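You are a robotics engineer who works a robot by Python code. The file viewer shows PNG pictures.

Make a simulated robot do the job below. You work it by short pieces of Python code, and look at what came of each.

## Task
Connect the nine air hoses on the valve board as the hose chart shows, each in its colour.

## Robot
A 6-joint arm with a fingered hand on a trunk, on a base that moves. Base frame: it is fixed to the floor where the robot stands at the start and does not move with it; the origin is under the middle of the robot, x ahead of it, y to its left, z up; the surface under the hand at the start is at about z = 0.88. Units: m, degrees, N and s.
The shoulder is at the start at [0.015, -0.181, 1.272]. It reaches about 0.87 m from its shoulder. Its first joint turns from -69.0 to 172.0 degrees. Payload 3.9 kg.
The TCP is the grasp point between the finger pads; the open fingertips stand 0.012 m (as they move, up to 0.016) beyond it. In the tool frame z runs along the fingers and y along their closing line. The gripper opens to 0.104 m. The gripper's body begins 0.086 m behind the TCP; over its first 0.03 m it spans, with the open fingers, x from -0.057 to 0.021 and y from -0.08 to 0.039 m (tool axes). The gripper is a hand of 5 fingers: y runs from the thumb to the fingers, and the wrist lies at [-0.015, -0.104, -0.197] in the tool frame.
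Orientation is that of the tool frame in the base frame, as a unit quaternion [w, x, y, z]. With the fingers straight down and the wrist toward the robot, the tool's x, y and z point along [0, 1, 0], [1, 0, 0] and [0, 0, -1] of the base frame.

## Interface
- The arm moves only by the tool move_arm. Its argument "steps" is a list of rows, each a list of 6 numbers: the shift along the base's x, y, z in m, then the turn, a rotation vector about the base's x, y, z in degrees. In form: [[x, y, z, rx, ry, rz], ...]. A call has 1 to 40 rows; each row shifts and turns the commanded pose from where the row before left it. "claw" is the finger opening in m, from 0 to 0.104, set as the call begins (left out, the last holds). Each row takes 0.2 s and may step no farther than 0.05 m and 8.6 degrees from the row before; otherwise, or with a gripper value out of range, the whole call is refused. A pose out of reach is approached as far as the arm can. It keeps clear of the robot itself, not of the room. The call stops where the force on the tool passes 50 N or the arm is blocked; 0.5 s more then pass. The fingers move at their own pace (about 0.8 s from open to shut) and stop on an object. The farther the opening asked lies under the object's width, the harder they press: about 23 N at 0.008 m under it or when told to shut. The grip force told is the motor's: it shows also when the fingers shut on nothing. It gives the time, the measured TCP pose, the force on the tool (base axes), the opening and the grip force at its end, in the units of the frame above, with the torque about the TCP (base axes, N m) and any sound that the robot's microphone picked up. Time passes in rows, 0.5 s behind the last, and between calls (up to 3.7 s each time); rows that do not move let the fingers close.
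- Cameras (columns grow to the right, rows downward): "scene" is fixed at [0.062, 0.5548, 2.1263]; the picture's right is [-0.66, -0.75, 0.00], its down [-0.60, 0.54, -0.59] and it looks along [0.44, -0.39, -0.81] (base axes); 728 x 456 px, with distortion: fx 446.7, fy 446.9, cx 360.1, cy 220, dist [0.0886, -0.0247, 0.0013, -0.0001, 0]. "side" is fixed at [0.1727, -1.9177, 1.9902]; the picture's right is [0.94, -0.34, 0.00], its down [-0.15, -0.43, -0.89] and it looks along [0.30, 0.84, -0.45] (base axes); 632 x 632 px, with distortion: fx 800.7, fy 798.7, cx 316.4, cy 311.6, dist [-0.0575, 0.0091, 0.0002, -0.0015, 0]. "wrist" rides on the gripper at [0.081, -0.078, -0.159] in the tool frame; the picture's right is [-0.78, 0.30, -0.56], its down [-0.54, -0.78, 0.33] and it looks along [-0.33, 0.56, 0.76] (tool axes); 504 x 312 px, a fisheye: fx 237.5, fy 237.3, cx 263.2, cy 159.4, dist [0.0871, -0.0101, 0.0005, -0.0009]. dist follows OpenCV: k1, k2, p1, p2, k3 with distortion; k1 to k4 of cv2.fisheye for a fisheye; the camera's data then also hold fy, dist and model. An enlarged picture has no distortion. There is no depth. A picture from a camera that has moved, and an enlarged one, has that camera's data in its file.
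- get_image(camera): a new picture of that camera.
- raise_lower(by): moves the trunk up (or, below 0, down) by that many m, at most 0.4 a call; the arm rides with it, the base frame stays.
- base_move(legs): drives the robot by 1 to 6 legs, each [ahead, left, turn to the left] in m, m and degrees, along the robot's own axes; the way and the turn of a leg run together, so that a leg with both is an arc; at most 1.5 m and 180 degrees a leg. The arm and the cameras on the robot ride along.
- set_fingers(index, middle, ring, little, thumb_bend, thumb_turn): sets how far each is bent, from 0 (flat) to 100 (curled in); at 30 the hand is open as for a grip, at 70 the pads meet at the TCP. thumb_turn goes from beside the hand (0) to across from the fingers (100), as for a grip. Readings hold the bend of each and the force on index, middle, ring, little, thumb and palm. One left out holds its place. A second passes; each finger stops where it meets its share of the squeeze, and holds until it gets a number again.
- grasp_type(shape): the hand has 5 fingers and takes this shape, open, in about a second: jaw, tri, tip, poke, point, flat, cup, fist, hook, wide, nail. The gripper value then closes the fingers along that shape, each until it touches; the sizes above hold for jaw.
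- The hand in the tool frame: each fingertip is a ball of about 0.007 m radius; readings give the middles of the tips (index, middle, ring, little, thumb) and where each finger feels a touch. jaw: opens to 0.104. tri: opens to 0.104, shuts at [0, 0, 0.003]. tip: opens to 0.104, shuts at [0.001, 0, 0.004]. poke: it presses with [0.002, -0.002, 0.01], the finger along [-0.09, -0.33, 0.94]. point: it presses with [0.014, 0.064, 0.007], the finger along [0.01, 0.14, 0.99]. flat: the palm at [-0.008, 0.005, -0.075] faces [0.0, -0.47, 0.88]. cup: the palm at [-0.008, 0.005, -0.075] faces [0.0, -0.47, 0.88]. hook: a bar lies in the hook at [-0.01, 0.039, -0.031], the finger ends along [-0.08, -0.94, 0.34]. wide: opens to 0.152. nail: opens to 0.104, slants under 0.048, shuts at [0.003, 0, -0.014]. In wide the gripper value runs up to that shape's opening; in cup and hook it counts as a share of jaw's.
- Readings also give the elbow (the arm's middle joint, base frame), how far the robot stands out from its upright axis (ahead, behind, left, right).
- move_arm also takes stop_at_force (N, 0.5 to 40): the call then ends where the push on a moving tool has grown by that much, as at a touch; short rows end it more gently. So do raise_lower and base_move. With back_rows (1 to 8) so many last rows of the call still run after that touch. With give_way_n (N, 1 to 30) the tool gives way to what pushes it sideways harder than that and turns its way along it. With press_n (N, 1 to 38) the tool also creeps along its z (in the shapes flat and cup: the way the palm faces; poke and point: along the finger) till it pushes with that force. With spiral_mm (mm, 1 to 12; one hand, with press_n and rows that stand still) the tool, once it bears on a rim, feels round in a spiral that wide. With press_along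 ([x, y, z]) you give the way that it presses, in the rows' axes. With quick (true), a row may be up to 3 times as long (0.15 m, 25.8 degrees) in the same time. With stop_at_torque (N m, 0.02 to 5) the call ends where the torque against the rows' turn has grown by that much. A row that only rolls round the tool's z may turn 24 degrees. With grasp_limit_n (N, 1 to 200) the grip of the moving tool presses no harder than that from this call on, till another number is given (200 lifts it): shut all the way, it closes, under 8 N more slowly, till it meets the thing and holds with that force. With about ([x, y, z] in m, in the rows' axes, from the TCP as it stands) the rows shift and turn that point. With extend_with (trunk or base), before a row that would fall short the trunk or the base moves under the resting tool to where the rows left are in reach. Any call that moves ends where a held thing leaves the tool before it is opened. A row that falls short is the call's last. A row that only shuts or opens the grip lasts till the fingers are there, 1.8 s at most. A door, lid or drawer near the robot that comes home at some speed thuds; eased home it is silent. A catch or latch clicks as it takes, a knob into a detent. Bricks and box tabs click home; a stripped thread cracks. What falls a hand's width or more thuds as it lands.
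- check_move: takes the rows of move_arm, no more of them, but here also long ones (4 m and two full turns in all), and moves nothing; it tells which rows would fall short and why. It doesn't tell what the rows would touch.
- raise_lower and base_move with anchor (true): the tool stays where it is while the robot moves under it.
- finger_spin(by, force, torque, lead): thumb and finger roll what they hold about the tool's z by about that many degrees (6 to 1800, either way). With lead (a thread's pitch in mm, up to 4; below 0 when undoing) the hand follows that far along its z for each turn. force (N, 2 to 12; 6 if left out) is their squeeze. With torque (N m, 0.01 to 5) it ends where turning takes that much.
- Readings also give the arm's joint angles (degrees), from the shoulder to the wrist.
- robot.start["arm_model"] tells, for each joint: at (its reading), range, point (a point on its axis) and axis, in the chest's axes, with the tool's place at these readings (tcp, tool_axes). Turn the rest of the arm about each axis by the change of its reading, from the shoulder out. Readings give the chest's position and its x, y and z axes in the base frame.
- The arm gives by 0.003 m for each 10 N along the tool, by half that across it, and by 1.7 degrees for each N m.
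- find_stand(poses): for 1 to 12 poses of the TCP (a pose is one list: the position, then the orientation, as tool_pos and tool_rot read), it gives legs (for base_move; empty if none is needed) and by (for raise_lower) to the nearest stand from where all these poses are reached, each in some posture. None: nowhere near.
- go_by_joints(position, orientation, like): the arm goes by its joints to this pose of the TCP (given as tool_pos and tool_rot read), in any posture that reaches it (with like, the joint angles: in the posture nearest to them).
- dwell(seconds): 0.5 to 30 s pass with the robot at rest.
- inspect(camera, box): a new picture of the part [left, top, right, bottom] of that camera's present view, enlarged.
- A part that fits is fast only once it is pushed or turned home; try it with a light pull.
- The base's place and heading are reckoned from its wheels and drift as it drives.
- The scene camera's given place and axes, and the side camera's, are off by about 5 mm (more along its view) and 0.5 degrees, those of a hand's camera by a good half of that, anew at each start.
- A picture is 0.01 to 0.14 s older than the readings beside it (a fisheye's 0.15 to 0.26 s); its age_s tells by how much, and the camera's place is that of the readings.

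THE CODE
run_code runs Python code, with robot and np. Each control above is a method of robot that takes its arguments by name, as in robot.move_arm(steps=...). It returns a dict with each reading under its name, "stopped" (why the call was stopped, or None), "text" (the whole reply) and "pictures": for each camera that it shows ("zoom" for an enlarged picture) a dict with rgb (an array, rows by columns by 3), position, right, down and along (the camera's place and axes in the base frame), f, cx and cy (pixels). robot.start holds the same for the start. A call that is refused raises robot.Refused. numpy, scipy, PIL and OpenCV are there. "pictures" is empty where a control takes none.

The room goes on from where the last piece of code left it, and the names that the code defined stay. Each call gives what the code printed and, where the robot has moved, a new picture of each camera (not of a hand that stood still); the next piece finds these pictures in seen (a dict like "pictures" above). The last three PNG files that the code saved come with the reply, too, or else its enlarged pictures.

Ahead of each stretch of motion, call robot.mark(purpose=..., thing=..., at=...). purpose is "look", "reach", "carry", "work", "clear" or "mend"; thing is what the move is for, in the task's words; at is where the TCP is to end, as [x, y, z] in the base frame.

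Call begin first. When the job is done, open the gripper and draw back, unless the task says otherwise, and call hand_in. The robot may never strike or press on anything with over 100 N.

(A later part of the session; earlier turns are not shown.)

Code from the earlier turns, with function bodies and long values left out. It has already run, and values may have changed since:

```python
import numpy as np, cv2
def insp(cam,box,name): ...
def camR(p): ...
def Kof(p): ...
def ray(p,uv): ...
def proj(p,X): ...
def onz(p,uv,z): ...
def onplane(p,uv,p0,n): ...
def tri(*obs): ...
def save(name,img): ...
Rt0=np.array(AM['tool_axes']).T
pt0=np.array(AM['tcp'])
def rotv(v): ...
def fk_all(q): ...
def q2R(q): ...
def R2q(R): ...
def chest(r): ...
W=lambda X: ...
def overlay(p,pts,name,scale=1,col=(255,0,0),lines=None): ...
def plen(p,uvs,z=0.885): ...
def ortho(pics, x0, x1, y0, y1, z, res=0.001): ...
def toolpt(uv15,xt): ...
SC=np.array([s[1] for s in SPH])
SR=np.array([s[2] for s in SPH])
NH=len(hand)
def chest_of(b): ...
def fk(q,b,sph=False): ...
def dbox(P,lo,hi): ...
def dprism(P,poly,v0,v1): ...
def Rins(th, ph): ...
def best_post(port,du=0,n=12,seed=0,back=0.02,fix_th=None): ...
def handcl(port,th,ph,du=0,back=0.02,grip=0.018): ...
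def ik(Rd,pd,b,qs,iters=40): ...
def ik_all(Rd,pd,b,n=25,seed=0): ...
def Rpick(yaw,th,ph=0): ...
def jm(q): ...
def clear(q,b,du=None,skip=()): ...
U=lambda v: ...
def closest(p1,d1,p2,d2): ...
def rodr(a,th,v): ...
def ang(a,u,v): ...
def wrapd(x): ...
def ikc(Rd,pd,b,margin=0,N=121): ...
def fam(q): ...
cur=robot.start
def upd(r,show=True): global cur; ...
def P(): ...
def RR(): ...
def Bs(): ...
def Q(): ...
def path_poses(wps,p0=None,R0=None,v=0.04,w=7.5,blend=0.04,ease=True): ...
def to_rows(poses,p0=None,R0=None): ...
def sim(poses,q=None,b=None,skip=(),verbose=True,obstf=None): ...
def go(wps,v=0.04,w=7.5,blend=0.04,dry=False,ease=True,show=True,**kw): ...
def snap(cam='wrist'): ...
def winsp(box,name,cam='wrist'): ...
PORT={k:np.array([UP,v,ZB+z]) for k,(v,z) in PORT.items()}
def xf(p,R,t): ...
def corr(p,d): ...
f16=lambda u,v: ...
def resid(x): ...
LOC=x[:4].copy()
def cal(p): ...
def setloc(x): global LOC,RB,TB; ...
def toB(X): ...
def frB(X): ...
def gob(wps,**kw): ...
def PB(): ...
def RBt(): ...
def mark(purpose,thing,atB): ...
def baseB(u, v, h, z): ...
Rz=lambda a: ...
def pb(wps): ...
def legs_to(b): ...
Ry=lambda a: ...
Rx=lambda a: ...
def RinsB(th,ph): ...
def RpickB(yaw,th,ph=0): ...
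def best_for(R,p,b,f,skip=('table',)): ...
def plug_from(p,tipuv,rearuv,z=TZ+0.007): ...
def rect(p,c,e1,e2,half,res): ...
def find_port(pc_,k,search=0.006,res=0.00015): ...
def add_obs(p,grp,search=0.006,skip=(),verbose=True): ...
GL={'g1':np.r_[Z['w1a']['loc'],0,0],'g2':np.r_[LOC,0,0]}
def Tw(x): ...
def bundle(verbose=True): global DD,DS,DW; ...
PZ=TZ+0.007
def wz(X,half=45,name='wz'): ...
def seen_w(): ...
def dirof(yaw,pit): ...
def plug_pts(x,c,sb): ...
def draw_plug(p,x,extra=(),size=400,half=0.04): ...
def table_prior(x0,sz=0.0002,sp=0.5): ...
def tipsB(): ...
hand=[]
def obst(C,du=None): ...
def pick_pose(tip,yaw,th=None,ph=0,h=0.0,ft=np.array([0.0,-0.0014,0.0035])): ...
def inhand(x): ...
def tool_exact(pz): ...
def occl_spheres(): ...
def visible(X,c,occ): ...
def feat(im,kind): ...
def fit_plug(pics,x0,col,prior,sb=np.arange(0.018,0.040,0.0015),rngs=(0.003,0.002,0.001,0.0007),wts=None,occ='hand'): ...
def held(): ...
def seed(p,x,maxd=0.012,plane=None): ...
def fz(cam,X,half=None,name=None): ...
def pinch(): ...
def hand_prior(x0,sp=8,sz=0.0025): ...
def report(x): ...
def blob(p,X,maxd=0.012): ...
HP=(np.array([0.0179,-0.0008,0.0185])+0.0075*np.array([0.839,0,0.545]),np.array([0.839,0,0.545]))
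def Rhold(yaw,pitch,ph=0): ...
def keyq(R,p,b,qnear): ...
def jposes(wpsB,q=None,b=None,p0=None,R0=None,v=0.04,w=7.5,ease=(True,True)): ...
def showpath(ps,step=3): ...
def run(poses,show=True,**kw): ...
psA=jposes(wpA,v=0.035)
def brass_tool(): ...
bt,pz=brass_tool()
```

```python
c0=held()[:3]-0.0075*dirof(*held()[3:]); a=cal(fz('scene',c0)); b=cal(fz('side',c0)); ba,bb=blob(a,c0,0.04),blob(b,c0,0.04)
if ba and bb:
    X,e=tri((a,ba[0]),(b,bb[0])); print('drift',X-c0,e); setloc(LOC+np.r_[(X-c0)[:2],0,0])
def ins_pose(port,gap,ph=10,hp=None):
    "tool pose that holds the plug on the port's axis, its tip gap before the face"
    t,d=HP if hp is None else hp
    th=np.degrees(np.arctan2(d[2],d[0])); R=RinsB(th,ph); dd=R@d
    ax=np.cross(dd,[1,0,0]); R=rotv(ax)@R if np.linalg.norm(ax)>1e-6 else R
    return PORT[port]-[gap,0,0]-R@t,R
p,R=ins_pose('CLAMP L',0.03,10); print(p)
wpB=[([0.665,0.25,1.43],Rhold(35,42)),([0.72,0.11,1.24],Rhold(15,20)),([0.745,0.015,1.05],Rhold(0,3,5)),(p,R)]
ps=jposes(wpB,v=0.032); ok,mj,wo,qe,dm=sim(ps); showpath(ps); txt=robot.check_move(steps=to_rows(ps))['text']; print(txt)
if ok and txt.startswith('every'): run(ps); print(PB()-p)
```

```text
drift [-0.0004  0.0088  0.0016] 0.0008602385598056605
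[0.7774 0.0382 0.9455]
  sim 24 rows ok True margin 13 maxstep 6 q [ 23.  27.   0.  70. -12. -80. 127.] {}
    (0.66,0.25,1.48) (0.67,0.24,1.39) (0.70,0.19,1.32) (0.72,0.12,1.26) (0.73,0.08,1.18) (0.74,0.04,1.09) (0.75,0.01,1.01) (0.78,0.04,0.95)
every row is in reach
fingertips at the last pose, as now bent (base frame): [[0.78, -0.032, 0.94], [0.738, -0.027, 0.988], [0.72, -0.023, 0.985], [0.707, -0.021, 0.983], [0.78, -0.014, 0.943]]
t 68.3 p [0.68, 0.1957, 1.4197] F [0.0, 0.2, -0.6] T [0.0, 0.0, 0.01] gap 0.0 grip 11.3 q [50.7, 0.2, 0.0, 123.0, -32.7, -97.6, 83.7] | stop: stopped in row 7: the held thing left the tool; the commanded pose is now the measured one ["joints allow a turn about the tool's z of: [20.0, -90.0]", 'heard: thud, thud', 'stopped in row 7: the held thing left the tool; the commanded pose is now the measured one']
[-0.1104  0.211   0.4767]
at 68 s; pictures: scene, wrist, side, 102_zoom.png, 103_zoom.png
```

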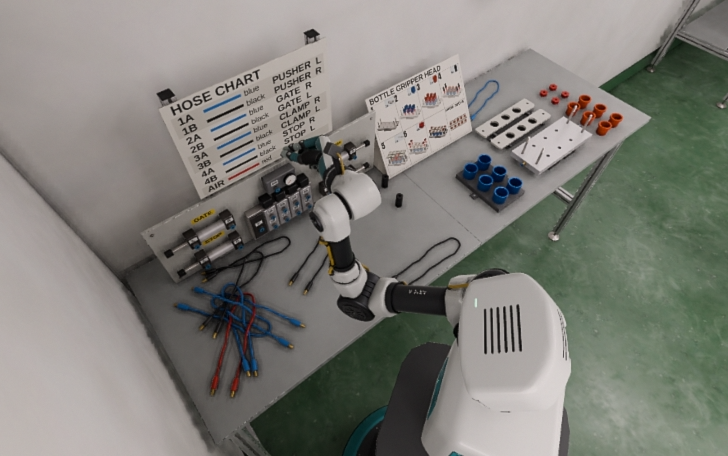

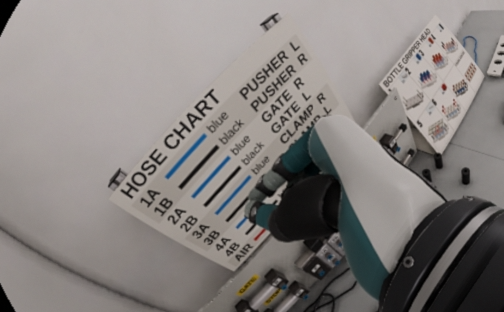

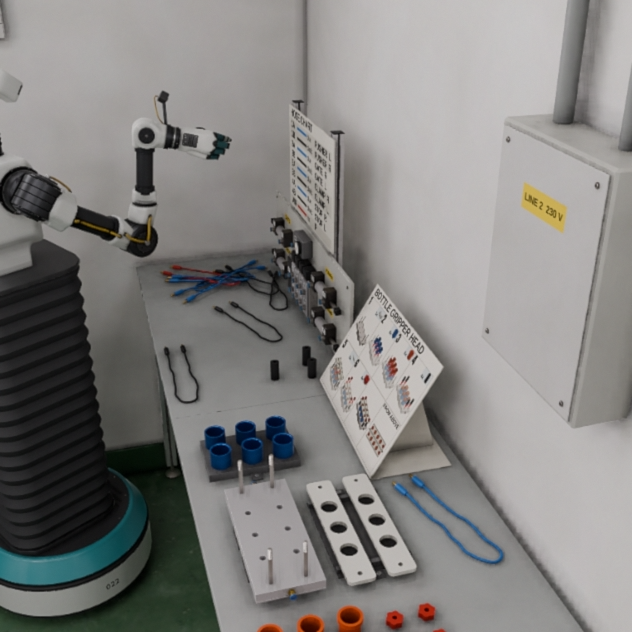

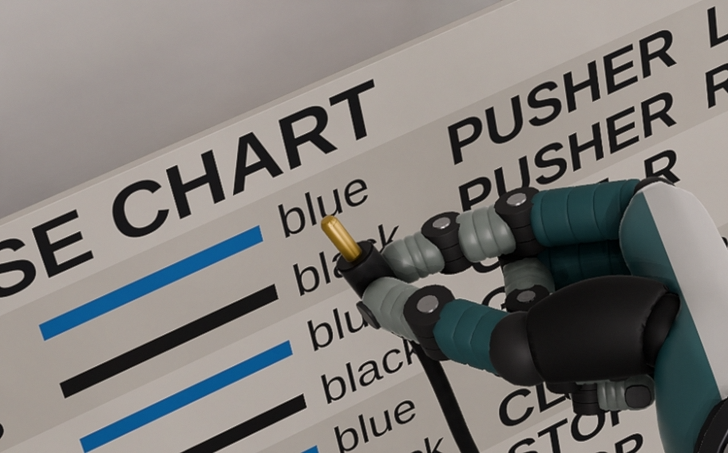

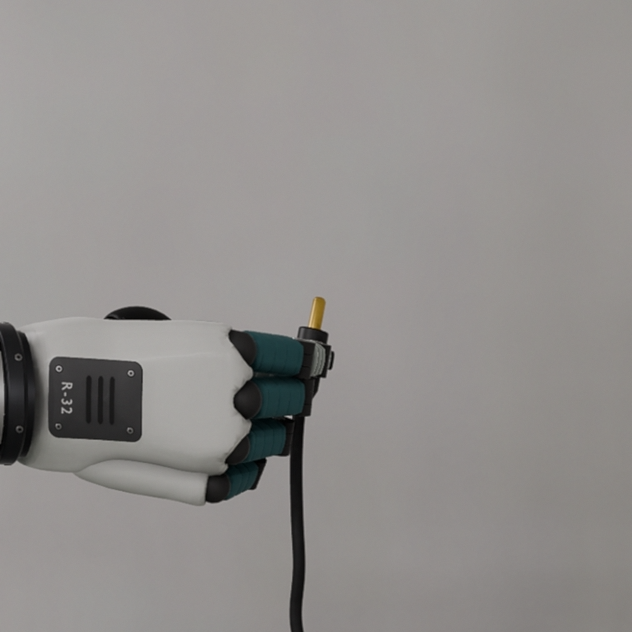

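```python
def prof(name):
    a=cal(fz('scene',PB())); R,p=RBt(),PB()
    im=rect(a,p+R@np.array([0,0,-0.02]),R[:,1],R[:,2],0.05,0.0002); im=(255*(im/255.)**0.8).astype(np.uint8).copy()
    for t in np.array(cur['fingertips'])[[0,4]]: cv2.circle(im,(int(250+t[1]/0.0002),int(250+(t[2]+0.02)/0.0002)),35,(255,0,255),1)
    for mm in range(-50,51,10): cv2.line(im,(250+mm*5,0),(250+mm*5,8),(255,255,0),1); cv2.line(im,(0,250+mm*5),(8,250+mm*5),(255,255,0),1)
    return im
i1=prof('a'); print(cur['fingertips'])
mark('mend','black hose that slipped onto the table',[0.66,0.22,0.895])
upd(robot.grasp_type(shape='nail')); print(cur['fingertips'],cur['bend'])
i2=prof('b')
save('o1.png',np.hstack([i1,i2]))
```

```text
[[0.0019, 0.004, 0.0042], [-0.008, -0.0037, -0.048], [-0.0244, -0.0073, -0.0563], [-0.0361, -0.0083, -0.0619], [-0.0002, -0.0082, 0.004]]
t 71.4 p [0.6807, 0.1948, 1.4191] F [0.3, 0.1, -1.1] T [0.01, 0.02, 0.0] gap 0.0957 grip 0.0 q [50.7, 0.3, 0.0, 123.0, -32.5, -97.6, 83.8] | stop: None []
[[0.0, 0.0534, 0.0044], [-0.0091, -0.0024, -0.0468], [-0.0244, -0.0073, -0.0563], [-0.037, -0.0077, -0.0612], [0.0008, -0.0551, 0.0021]] [33.0, 93.0, 95.0, 96.0, 33.0, 98.0]
at 72 s; pictures: scene, wrist, side, o1.png
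```

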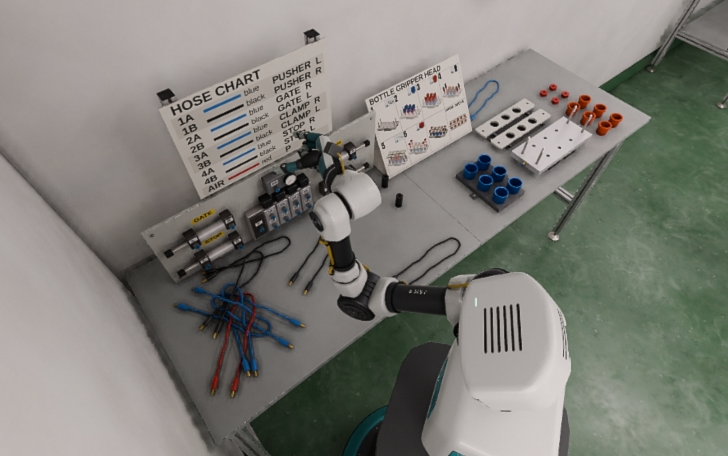

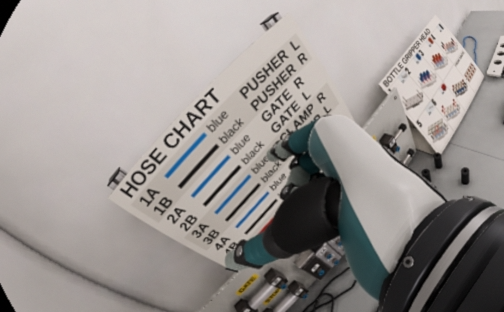

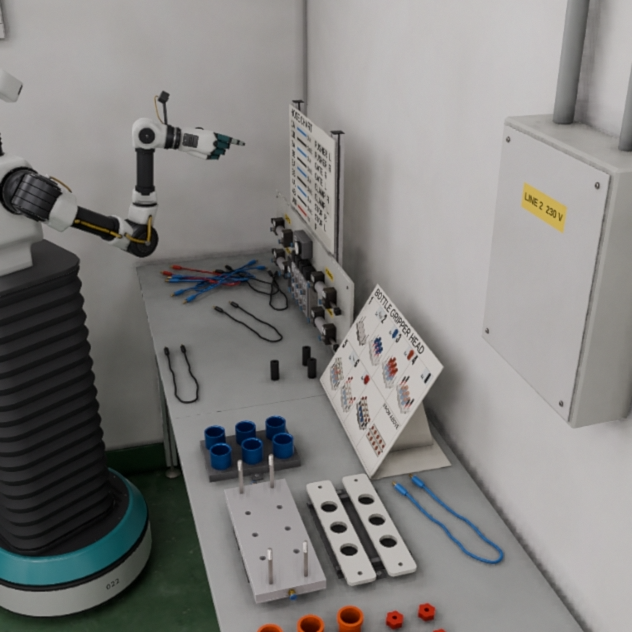

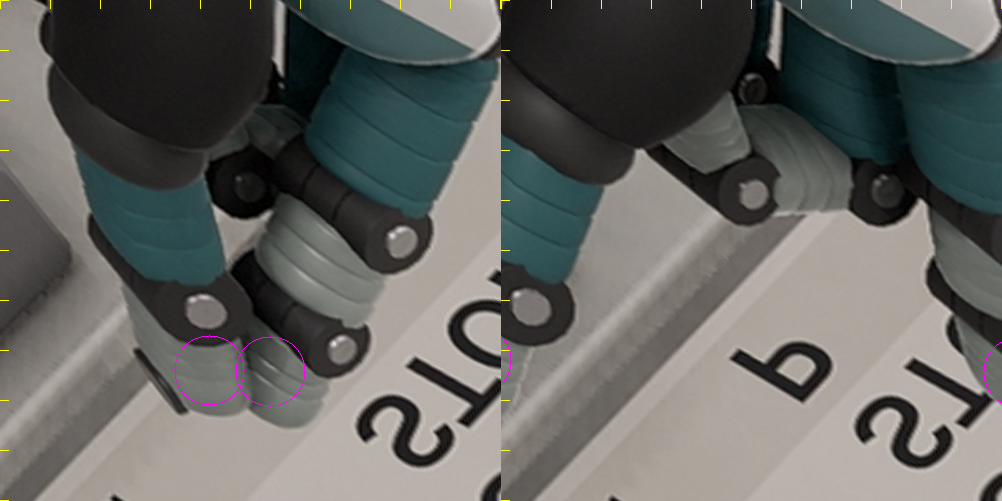

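```python
def scan_plugs(p,z=None):
    "brass tips in a picture, on the table"
    z=PZ if z is None else z
    m=(feat(p['rgb'],'brass')>0.4).astype(np.uint8); m=cv2.morphologyEx(m,cv2.MORPH_CLOSE,np.ones((3,3),np.uint8))
    n,lab,stt,cen=cv2.connectedComponentsWithStats(m); out=[]
    F={c:feat(p['rgb'],c) for c in ('black','blue','red')}
    for i in range(1,n):
        X=onz(p,cen[i],z); ppm=p['f']/((X-p['position'])@p['along']); a=stt[i,4]/ppm**2
        if not 2e-5<a<1.4e-4 or X[0]>0.88: continue
        best=None
        for yaw in range(0,360,3):
            d=dirof(yaw,0); n_=np.cross([0,0,1],d); Pp=np.array([X-s*d+l*n_ for s in np.arange(0.012,0.033,0.003) for l in (-0.005,0,0.005)])
            uv=proj(p,Pp).astype(np.float32)
            for c in F:
                v=cv2.remap(F[c],uv[:,:1].copy(),uv[:,1:].copy(),cv2.INTER_LINEAR).mean()*(0.8 if c=='black' else 1)
                if best is None or v>best[0]: best=(v,yaw,c)
        x0=np.r_[X+0.0075*dirof(best[1],0),best[1],0]
        x,nn=fit_plug([p],x0,best[2],table_prior(x0),occ=None); out.append((best[2],x,nn[0],round(float(best[0]),2)))
    return out
a=cal(fz('scene',[0.66,0.2,PZ],name='s_t')); b=cal(fz('side',[0.66,0.2,PZ],name='d_t'))
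FP=scan_plugs(a)
for f in FP: print(f)
for f in scan_plugs(b): print('side',f)
```

```text
('black', array([  0.7496,   0.1388,   0.889 , 300.4849,   0.002 ]), 19, 0.47)
('black', array([  0.6641,   0.3248,   0.889 , 115.6374,  -0.003 ]), 41, 0.71)
('black', array([  0.6101,   0.3062,   0.889 , 118.1703,   0.0021]), 42, 0.71)
side ('blue', array([  0.8449,   0.5485,   0.889 , 346.5168,   0.0063]), 20, 1.0)
side ('red', array([  0.5729,   0.6151,   0.889 , 137.9717,  -0.0055]), 22, 0.78)
side ('black', array([  0.6554,   0.5767,   0.889 , 141.9107,  -0.0189]), 35, 0.8)
side ('red', array([  0.6119,   0.5254,   0.889 , 323.65  ,  -0.0318]), 13, 0.88)
side ('blue', array([  0.6216,   0.5017,   0.889 , 195.0893,  -0.0078]), 14, 0.86)
side ('black', array([  0.6896,   0.4432,   0.889 , 231.5139,  -0.006 ]), 11, 0.77)
side ('blue', array([  0.5249,   0.3547,   0.889 , 222.3497,   0.0031]), 48, 0.95)
side ('black', array([  0.6598,   0.3301,   0.889 , 117.266 ,   0.0044]), 31, 0.65)
side ('black', array([  0.605 ,   0.3117,   0.889 , 120.3965,   0.0079]), 32, 0.64)
at 74 s; pictures: 111_zoom.png, 112_zoom.png
```

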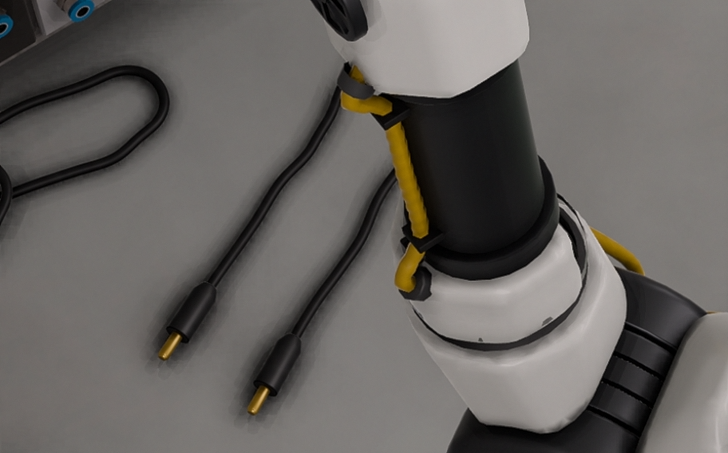

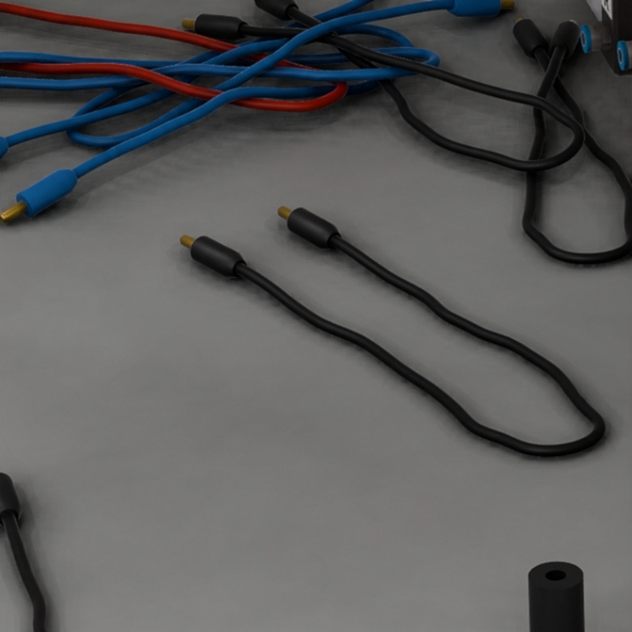

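```python
TH=28
tip=np.array([0.6625,0.326,PZ]); yaw=116.5
p,R=pick_pose(tip,yaw,h=0.035,ft=np.array([0.002,0,-0.005]))
ps=jposes([([0.68,0.27,1.12],Rhold(85,15)),(p,R)],v=0.04); ok,mj,wo,qe,dm=sim(ps); showpath(ps); txt=robot.check_move(steps=to_rows(ps))['text']; print(txt)
if ok and txt.startswith('every'):
    run(ps,claw=0.024); print(PB()-p,cur['fingertips'],cur['bend'])
    pz=wz(tip-0.025*dirof(yaw,0)); a=fz('scene',PB())
```

```text
sim 15 rows ok True margin 18 maxstep 11 q [ 18.  23.   0.  86.  46. -64.   9.] {'table': (0.04, 14, 18)}
    (0.71,0.25,1.34) (0.71,0.26,1.22) (0.68,0.27,1.12) (0.69,0.27,1.00) (0.68,0.30,0.92)
every row is in reach
fingertips at the last pose, as now bent (base frame): [[0.744, 0.268, 0.913], [0.701, 0.216, 0.953], [0.705, 0.197, 0.953], [0.709, 0.185, 0.953], [0.637, 0.222, 0.915]]
t 79.8 p [0.6937, 0.2454, 0.9154] F [-0.1, 0.0, -0.2] T [0.01, 0.0, 0.02] gap 0.0233 grip 0.1 q [18.7, 21.9, 0.0, 84.8, 44.8, -65.0, 8.3] | stop: None ["joints allow a turn about the tool's z of: [120.0, -60.0]"]
[ 0.0015  0.0001 -0.0007] [[0.0023, 0.0191, -0.0141], [-0.0081, -0.0043, -0.0469], [-0.0244, -0.0073, -0.0563], [-0.0363, -0.0076, -0.0611], [0.0018, -0.0201, -0.0148]] [72.0, 93.0, 95.0, 96.0, 50.0, 100.0]
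at 80 s; pictures: scene, wrist, side, 115_zoom.png, 116_zoom.png
```

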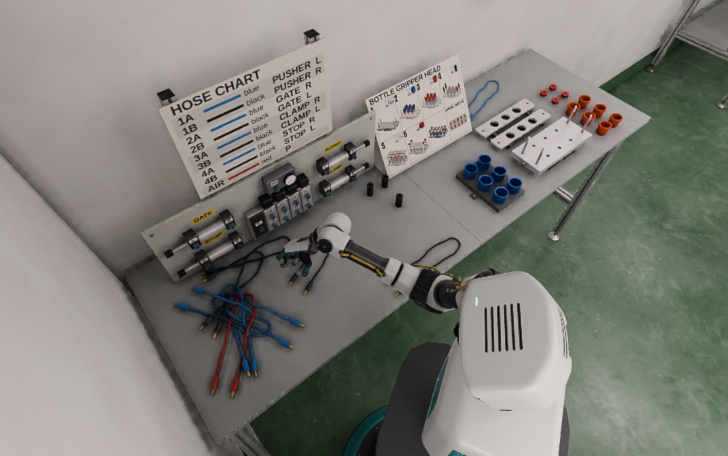

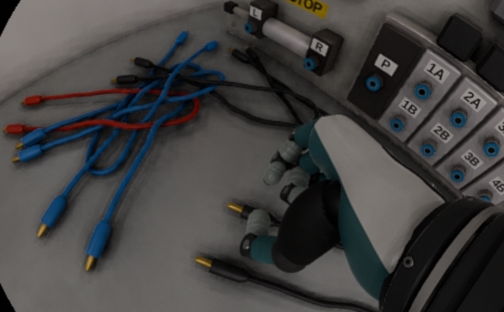

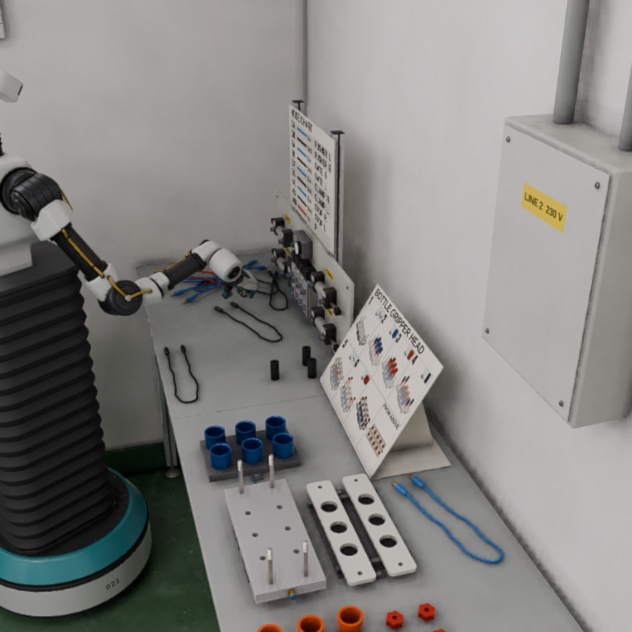

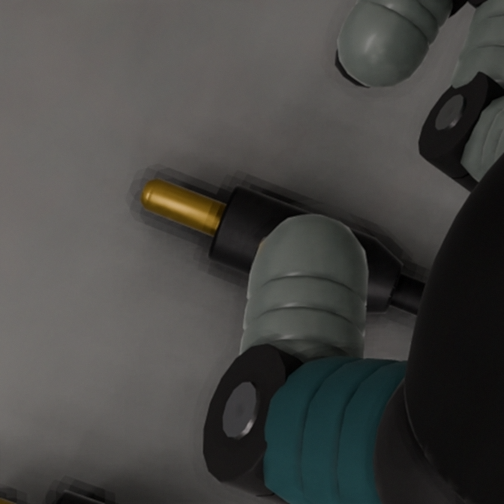

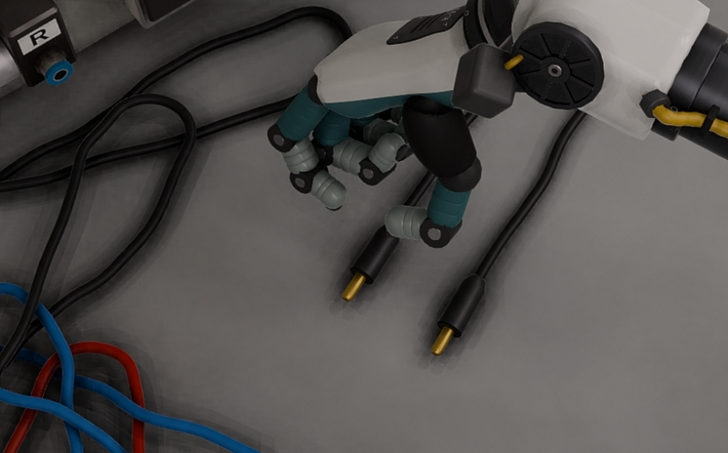

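```python
def relocalize(boxes,grp,search=0.008,skip=(),show=True):
    GL.setdefault(grp,LOC.copy())
    for i,bx in enumerate(boxes):
        p=winsp(bx,'loc'); p['loc']=LOC.copy(); add_obs(p,grp,search,skip,show)
    bundle(show); setloc(GL[grp])
relocalize([[360,60,504,200],[225,10,345,90]],'g3',0.012)
pz['loc']=LOC
x0=np.r_[tip,yaw,0]; x0,ok=seed(cal(pz),x0,plane=[0,0,1]); xp,n=fit_plug([cal(pz)],x0,'black',table_prior(x0),occ=None,sb=np.array([0.017,0.018,0.019,0.02,0.021,0.039,0.04])); print(xp,n)
save('o1.png',draw_plug(cal(pz),xp,tipsB()[[0,4]],half=0.05))
```

```text
P -0.3,1.0 | 1A 0.0,1.0 | 1B -0.1,1.5 | 2A 0.3,1.2 | 2B 0.2,1.5 | 3A 0.5,1.3 | 3B 0.5,1.7
STOP L -1.6,0.6 | STOP R -1.0,0.9
DW [ 0.0007 -0.0001 -0.0008  0.1068  0.2235 -0.0225] 
DS [ 0.0027 -0.0022  0.0031 -0.4996  0.2565 -0.1103] 
DD [ 0.0002 -0.0008  0.0001 -0.042   0.2439  0.0498] 
 {'g1': array([ 0.0049, -0.0063,  4.7231,  0.0023]), 'g2': array([ 0.0021, -0.0063,  4.3605,  0.002 ]), 'g3': array([0.0017, 0.0043, 4.223 , 0.0027])} rms 0.31
[  0.6645   0.3253   0.889  112.9292   0.0064] [35]
at 80 s; pictures: o1.png
```

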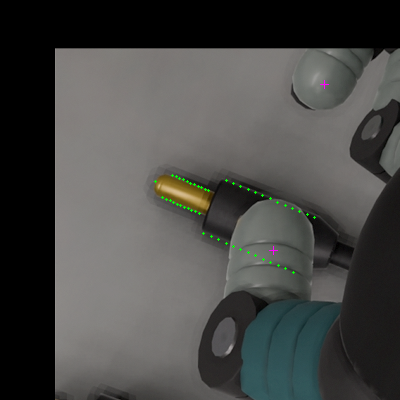

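```python
FT=np.array([0.002,-0.0005,-0.0145])
tip=np.r_[xp[:2],PZ]; yaw=114.5; p,R=pick_pose(tip,yaw,h=-0.002,ft=FT)
wp=[(p+[0,0,0.012],R),(p,R)]
sim(path_poses(pb(wp)))
gob(wp,v=0.008,blend=0.004,stop_at_force=3)
def touchesB(): return [None if t is None else (RBt()@np.array(t)+PB()).round(4) for t in cur.get('touch',[])]
print(PB()-p,tipsB()[[0,4]],touchesB(),cur['finger forces'])
pz=wz(tip-0.025*dirof(yaw,0)); a=fz('scene',PB())
```

```text
sim 3 rows ok True margin 43 maxstep 3 q [ 18.  20.   0.  79.  44. -58.   5.] {'table': (-0.005, 2, 18)}
t 82.5 p [0.6939, 0.2472, 0.8751] F [0.4, 0.1, 0.7] T [-0.01, 0.02, -0.01] gap 0.0233 grip 0.0 q [17.7, 19.2, 0.0, 79.4, 42.1, -58.8, 6.6] | stop: stopped in row 7: the force on the tool changed by as much as was asked; the commanded pose now lies on the row's line, as far along as the tool got ['touch: [-, [-0.0092, 0.0029, -0.0238], -, -, -]', "joints allow a turn about the tool's z of: [110.0, -50.0]", "stopped in row 7: the force on the tool changed by as much as was asked; the commanded pose now lies on the row's line, as far along as the tool got"]
[ 0.0002 -0.0008  0.0045] [[0.6948 0.3057 0.8913]
 [0.6594 0.2888 0.8917]] [None, array([0.6861, 0.2856, 0.8946]), None, None, None] [0.1, 0.4, 0.1, 0.0, 0.1, 0.1]
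at 82 s; pictures: scene, wrist, side, 121_zoom.png, 122_zoom.png
```

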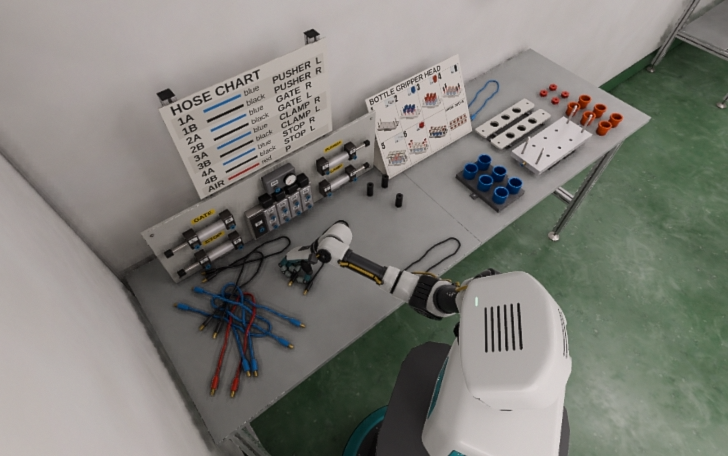

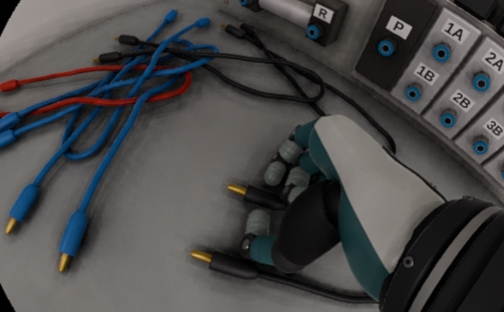

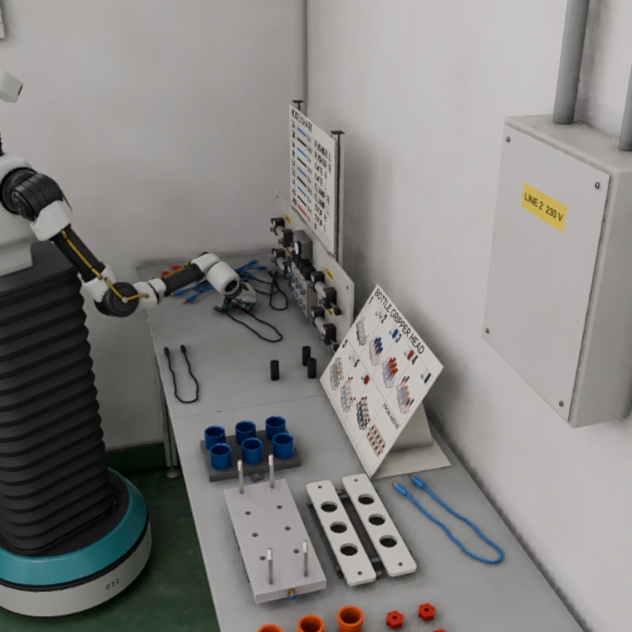

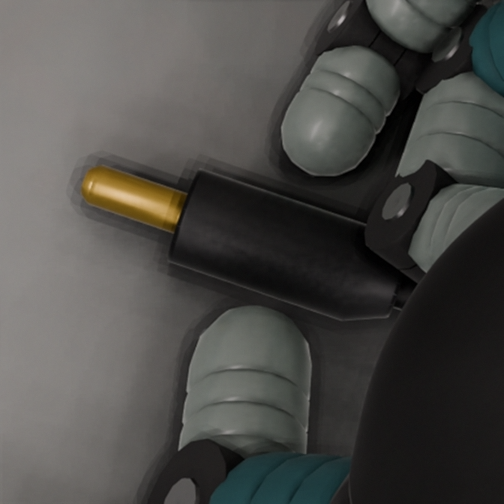

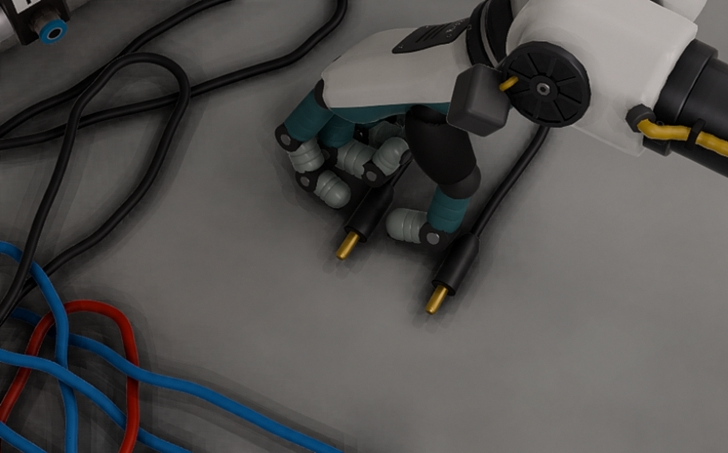

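```python
GRIP=0.035
x0,ok=seed(cal(pz),xp,plane=[0,0,1]); xp,n=fit_plug([cal(pz)],x0,'black',table_prior(x0),occ=None); print(xp,n)
tip=np.r_[xp[:2],PZ]; p,R=pick_pose(tip,xp[3],h=-0.003,ft=FT)
wp=[(np.r_[p[:2],PB()[2]+0.001],R),(p,R)]
gob(wp,v=0.003,blend=0.0005,stop_at_force=3)
print(PB()-p,tipsB()[[0,4]],touchesB(),cur['finger forces'])
pz=wz(tip-0.025*dirof(yaw,0))
```

```text
[  0.6645   0.3263   0.889  113.219    0.0251] [41]
t 83.9 p [0.6932, 0.2445, 0.8736] F [-0.7, 0.2, 0.1] T [-0.02, 0.02, 0.01] gap 0.0244 grip 0.0 q [17.5, 19.5, 0.0, 79.4, 42.3, -58.5, 7.7] | stop: stopped in row 5: the force on the tool changed by as much as was asked; the commanded pose now lies on the row's line, as far along as the tool got ["joints allow a turn about the tool's z of: [110.0, -50.0]", "stopped in row 5: the force on the tool changed by as much as was asked; the commanded pose now lies on the row's line, as far along as the tool got"]
[-0.0018  0.0002  0.004 ] [[0.6953 0.3022 0.8888]
 [0.6587 0.2863 0.8903]] [] [0.0, 0.1, 0.0, 0.0, 0.2, 0.1]
at 84 s; pictures: scene, wrist, side, 125_zoom.png
```

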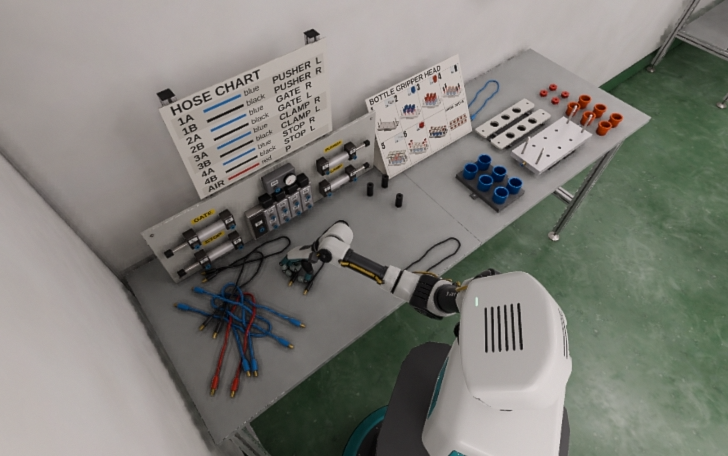

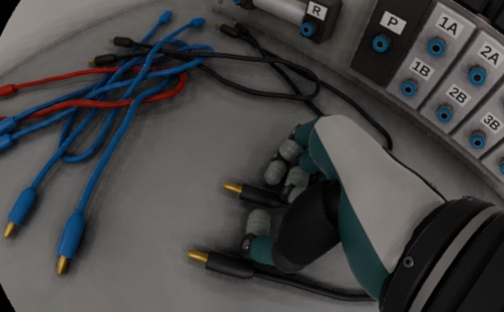

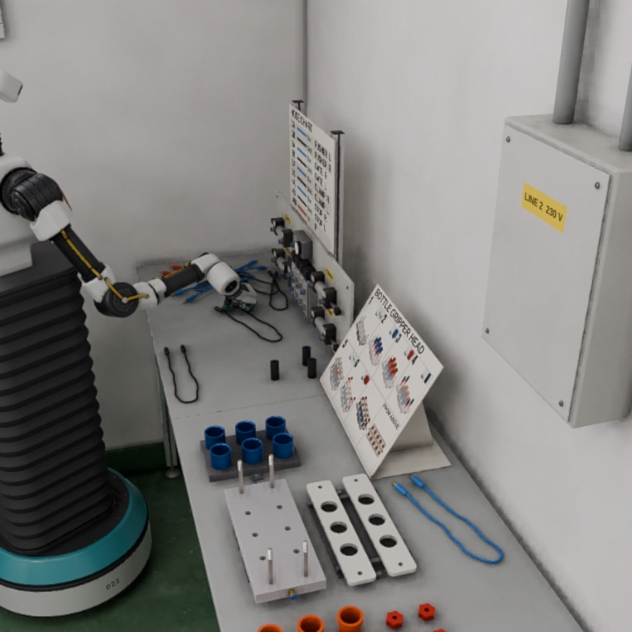

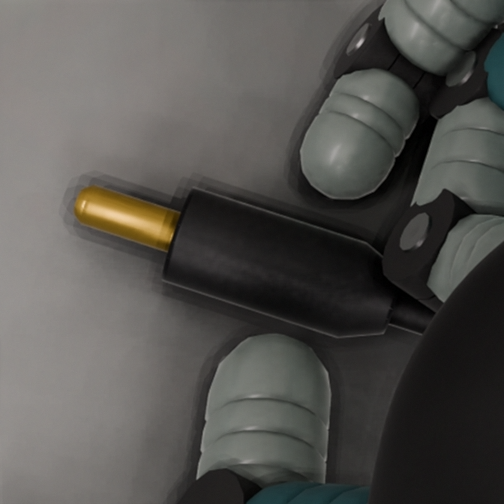

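```python
r=upd(robot.move_arm(steps=[[0]*6]*3,claw=0.0,grasp_limit_n=10,press_n=2,press_along=[0,0,-1]))
print(PB(),tipsB()[[0,4]],touchesB(),cur['finger forces'],cur['fingertips'])
pz=wz(tip-0.025*dirof(yaw,0)); a=fz('scene',PB())
```

```text
t 85.5 p [0.6925, 0.2439, 0.8737] F [-1.1, -0.2, 0.6] T [-0.02, -0.02, 0.0] gap 0.0095 grip 4.5 q [17.5, 19.4, 0.0, 79.3, 42.2, -58.4, 7.6] | stop: None ['mean force: [0.03, -0.22, 1.33]', 'touch: [[0.0029, 0.005, -0.0139], -, -, -, [0.0023, -0.009, -0.0134]]', "joints allow a turn about the tool's z of: [110.0, -50.0]"]
[0.6743 0.2985 0.8764] [[0.6833 0.2993 0.8907]
 [0.6635 0.2878 0.8922]] [array([0.6806, 0.2968, 0.89  ]), None, None, None, array([0.6678, 0.2911, 0.8893])] [7.0, 0.0, 0.0, 0.0, 7.7, 0.0] [[0.0043, 0.0085, -0.014], [-0.0097, -0.0046, -0.0503], [-0.0257, -0.0071, -0.0582], [-0.0358, -0.0087, -0.0642], [0.0025, -0.0143, -0.0165]]
at 86 s; pictures: scene, wrist, side, 128_zoom.png, 129_zoom.png
```

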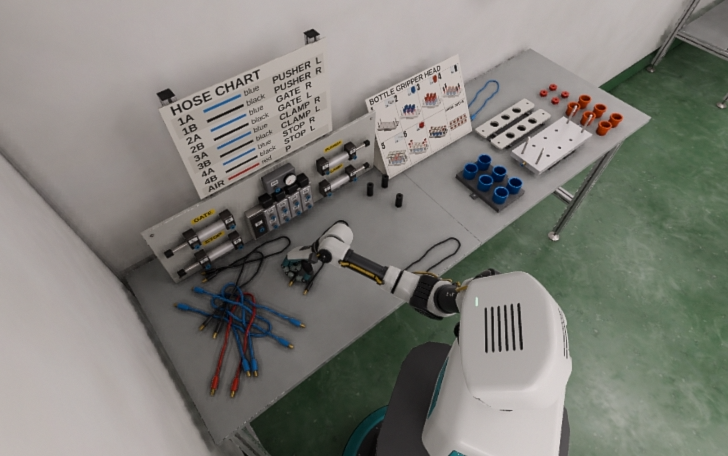

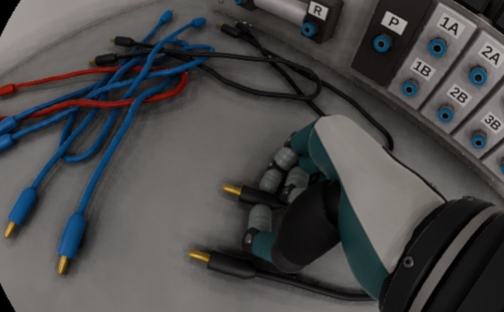

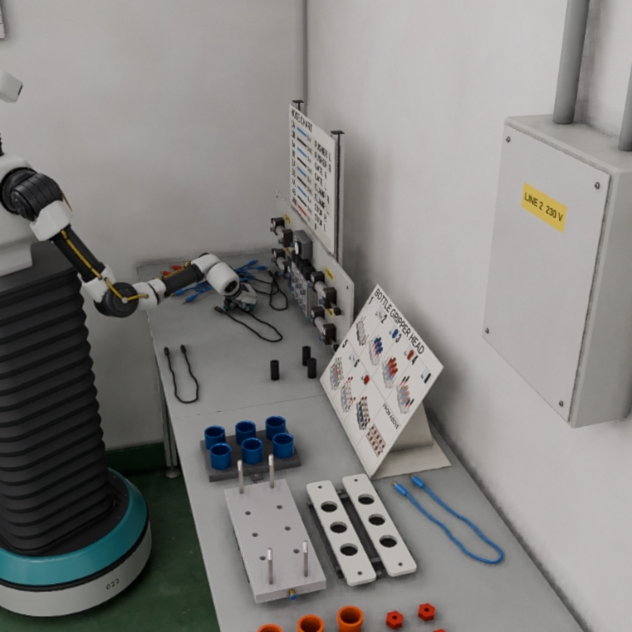

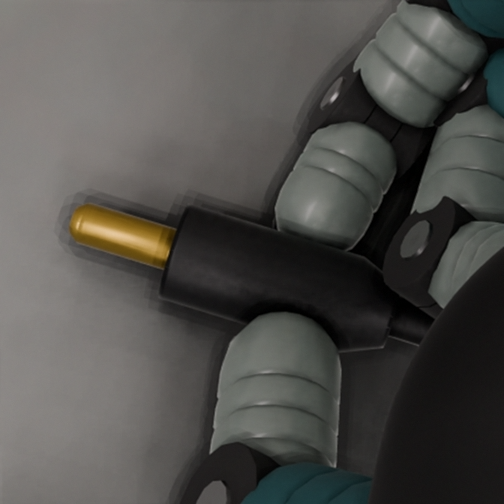

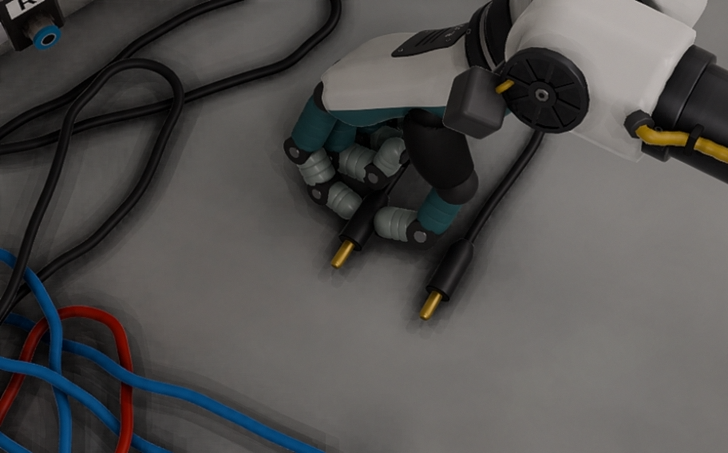

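```python
for i,(c,r) in {13:((0,-0.038,-0.055),0.013),14:((0.001,-0.037,-0.038),0.0105),15:((0.002,-0.034,-0.022),0.0095),17:((0.006,0.038,-0.04),0.0095),18:((0.005,0.025,-0.023),0.008)}.items():
    hand[i]=(np.array(c),r)
SC[:NH]=np.array([Rt0@c+pt0 for c,r in hand]); SR[:NH]=[r for c,r in hand]
def occl_spheres():
    ft=np.array(cur['fingertips']); th,ix=ft[4],ft[0]; out=[]
    for dlt,r in [((0,0.001,0),0.0072),((0,-0.006,-0.002),0.008),((0,-0.012,-0.004),0.008),((0,-0.02,-0.007),0.0105),((0,-0.022,-0.02),0.011)]: out.append((th+np.array(dlt),r))
    for c,r in [((0,-0.038,-0.055),0.014),((0,-0.035,-0.07),0.019),((0,-0.035,-0.08),0.02),((-0.01,0.009,-0.031),0.009)]: out.append((np.array(c),r))
    for dlt,r in [((0,0,0),0.0068),((0.0005,0.008,-0.005),0.0075),((0.001,0.016,-0.01),0.009)]: out.append((ix+np.array(dlt),r))
    return np.array([RBt()@c+PB() for c,r in out]),np.array([r for c,r in out])
x0,ok=seed(cal(pz),xp,plane=[0,0,1]); xp,n=fit_plug([cal(pz)],x0,'black',table_prior(x0)); report(xp); HP=inhand(xp)
p,R=ins_pose('CLAMP L',0.02,10); print(p)
mark('carry','black hose, first end to port CLAMP L',ins_pose('CLAMP L',-0.015,10)[0])
wpB=[(PB()+[0,0,0.035],RBt()),([0.70,0.24,0.97],Rhold(70,0)),([0.735,0.12,0.97],Rhold(15,0,5)),(p,R)]
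ps=jposes(wpB,v=0.032,w=8); ok,mj,wo,qe,dm=sim(ps); showpath(ps); txt=robot.check_move(steps=to_rows(ps))['text']; print(txt)
if ok and txt.startswith('every'): run(ps); print(PB()-p,cur['finger forces'],cur['fingertips'][0],cur['fingertips'][4])
```

```text
in hand: tip [ 0.0329 -0.0017  0.0034] lean 28.3 skew -4.6 grip@34.7 mm, axis beyond contacts 0.7 mm, lateral 3.1
[0.7893 0.043  0.9277]
  sim 19 rows ok True margin 28 maxstep 10 q [ 32.  25.   0.  56. -15. -80. 126.] {'reg': (0.044, 17, 28), 'cyl': (0.054, 18, 28), 'table': (0.019, 0, 24)}
    (0.68,0.30,0.89) (0.68,0.29,0.94) (0.70,0.25,0.97) (0.71,0.20,0.98) (0.72,0.15,0.97) (0.75,0.10,0.96) (0.79,0.04,0.93)
every row is in reach
fingertips at the last pose, as now bent (base frame): [[0.784, -0.029, 0.938], [0.758, -0.016, 0.965], [0.741, -0.011, 0.966], [0.729, -0.008, 0.966], [0.786, -0.007, 0.943]]
t 89.8 p [0.7887, -0.0183, 0.9239] F [0.5, 0.5, 0.3] T [0.01, -0.02, 0.02] gap 0.0079 grip 4.3 q [32.3, 23.4, 0.0, 55.0, -16.4, -79.9, 126.4] | stop: None ['touch: [[0.0031, 0.0049, -0.012], -, -, -, [0.0033, -0.0069, -0.0126]]', "joints allow a turn about the tool's z of: [40.0, -100.0]"]
[ 0.0003  0.0012 -0.0012] [5.5, 0.0, 0.0, 0.1, 6.0, 0.0] [0.0042, 0.01, -0.0145] [0.0027, -0.0122, -0.0146]
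at 90 s; pictures: scene, wrist, side
```

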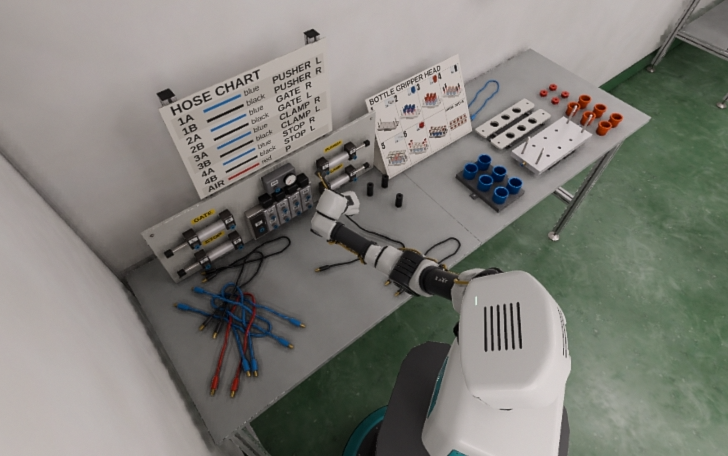

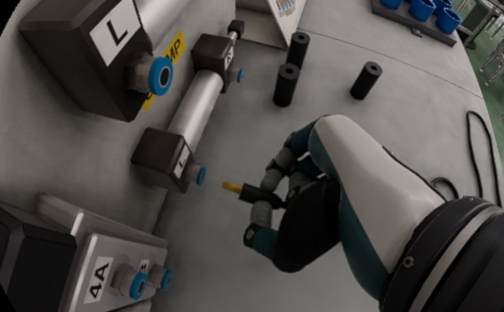

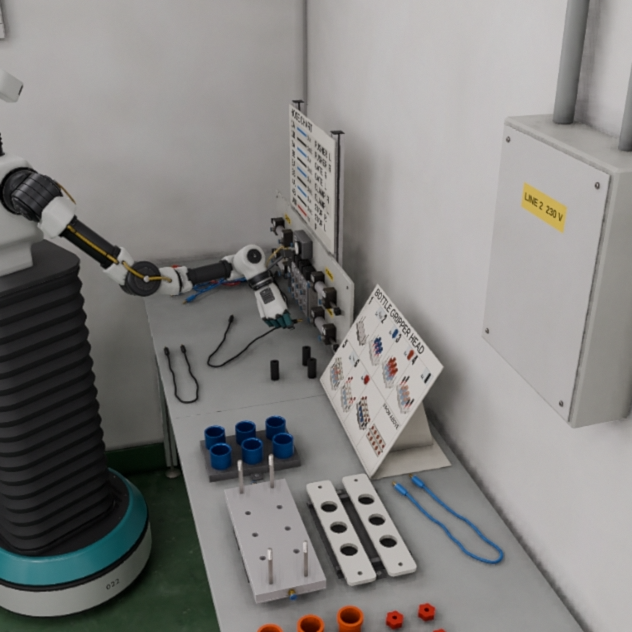

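```python
port='CLAMP L'
pz=wz(PORT[port]-[0.022,0,0],half=52); pd_=fz('side',PORT[port]); ps_=fz('scene',PORT[port])
pl=winsp([100,40,260,312],'loc'); pl['loc']=LOC.copy()
for p_ in (pz,pl,pd_,ps_):
    print([(k,(f[1]*1000).round(1)) for k in PORT for f in [find_port(cal(p_),k)] if f])
x0=held(); x1,ok=seed(cal(pz),x0); x1,n=fit_plug([cal(pz)],x1,'black',hand_prior(x0,3)); report(x1); print(x1,n)
save('o1.png',np.hstack([draw_plug(cal(p_),x1,[PORT[port]],size=500) for p_ in (pz,ps_,pd_)]))
```

```text
[]
[]
[('STOP R', array([ 0. , -0.3, -0.1])), ('CLAMP R', array([ 0. ,  0.6, -0.3])), ('PUSHER L', array([ 0. ,  0. , -0.2])), ('PUSHER R', array([ 0. ,  0.3, -0.2])), ('P', array([ 0. , -0.3,  0. ])), ('1A', array([ 0. , -0.5,  0.1])), ('1B', array([ 0. , -0.3,  0.1])), ('2B', array([ 0. , -0.2,  0. ])), ('3B', array([ 0. , -0.2, -0.1])), ('4B', array([ 0. ,  0.1, -0.1]))]
[('CLAMP R', array([ 0. , -0.3, -0.8])), ('PUSHER L', array([ 0. , -0.3, -0.5])), ('AIR', array([ 0. , -0.2, -0.8])), ('1A', array([ 0. , -0.1, -0.6])), ('1B', array([ 0. , -0.1, -0.6])), ('2A', array([ 0. , -0.2, -0.6])), ('2B', array([ 0. , -0.2, -0.8])), ('3A', array([ 0. , -0.2, -0.6])), ('3B', array([ 0. , -0.2, -0.8])), ('4A', array([ 0. , -0.1, -0.6])), ('4B', array([ 0. , -0.1, -0.8]))]
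in hand: tip [0.0329 0.0005 0.0035] lean 28.8 skew 0.8 grip@33.7 mm, axis beyond contacts -0.5 mm, lateral 1.1
[ 0.8201  0.0391  0.9384 -5.2148 -1.4962] [40]
at 90 s; pictures: o1.png
```

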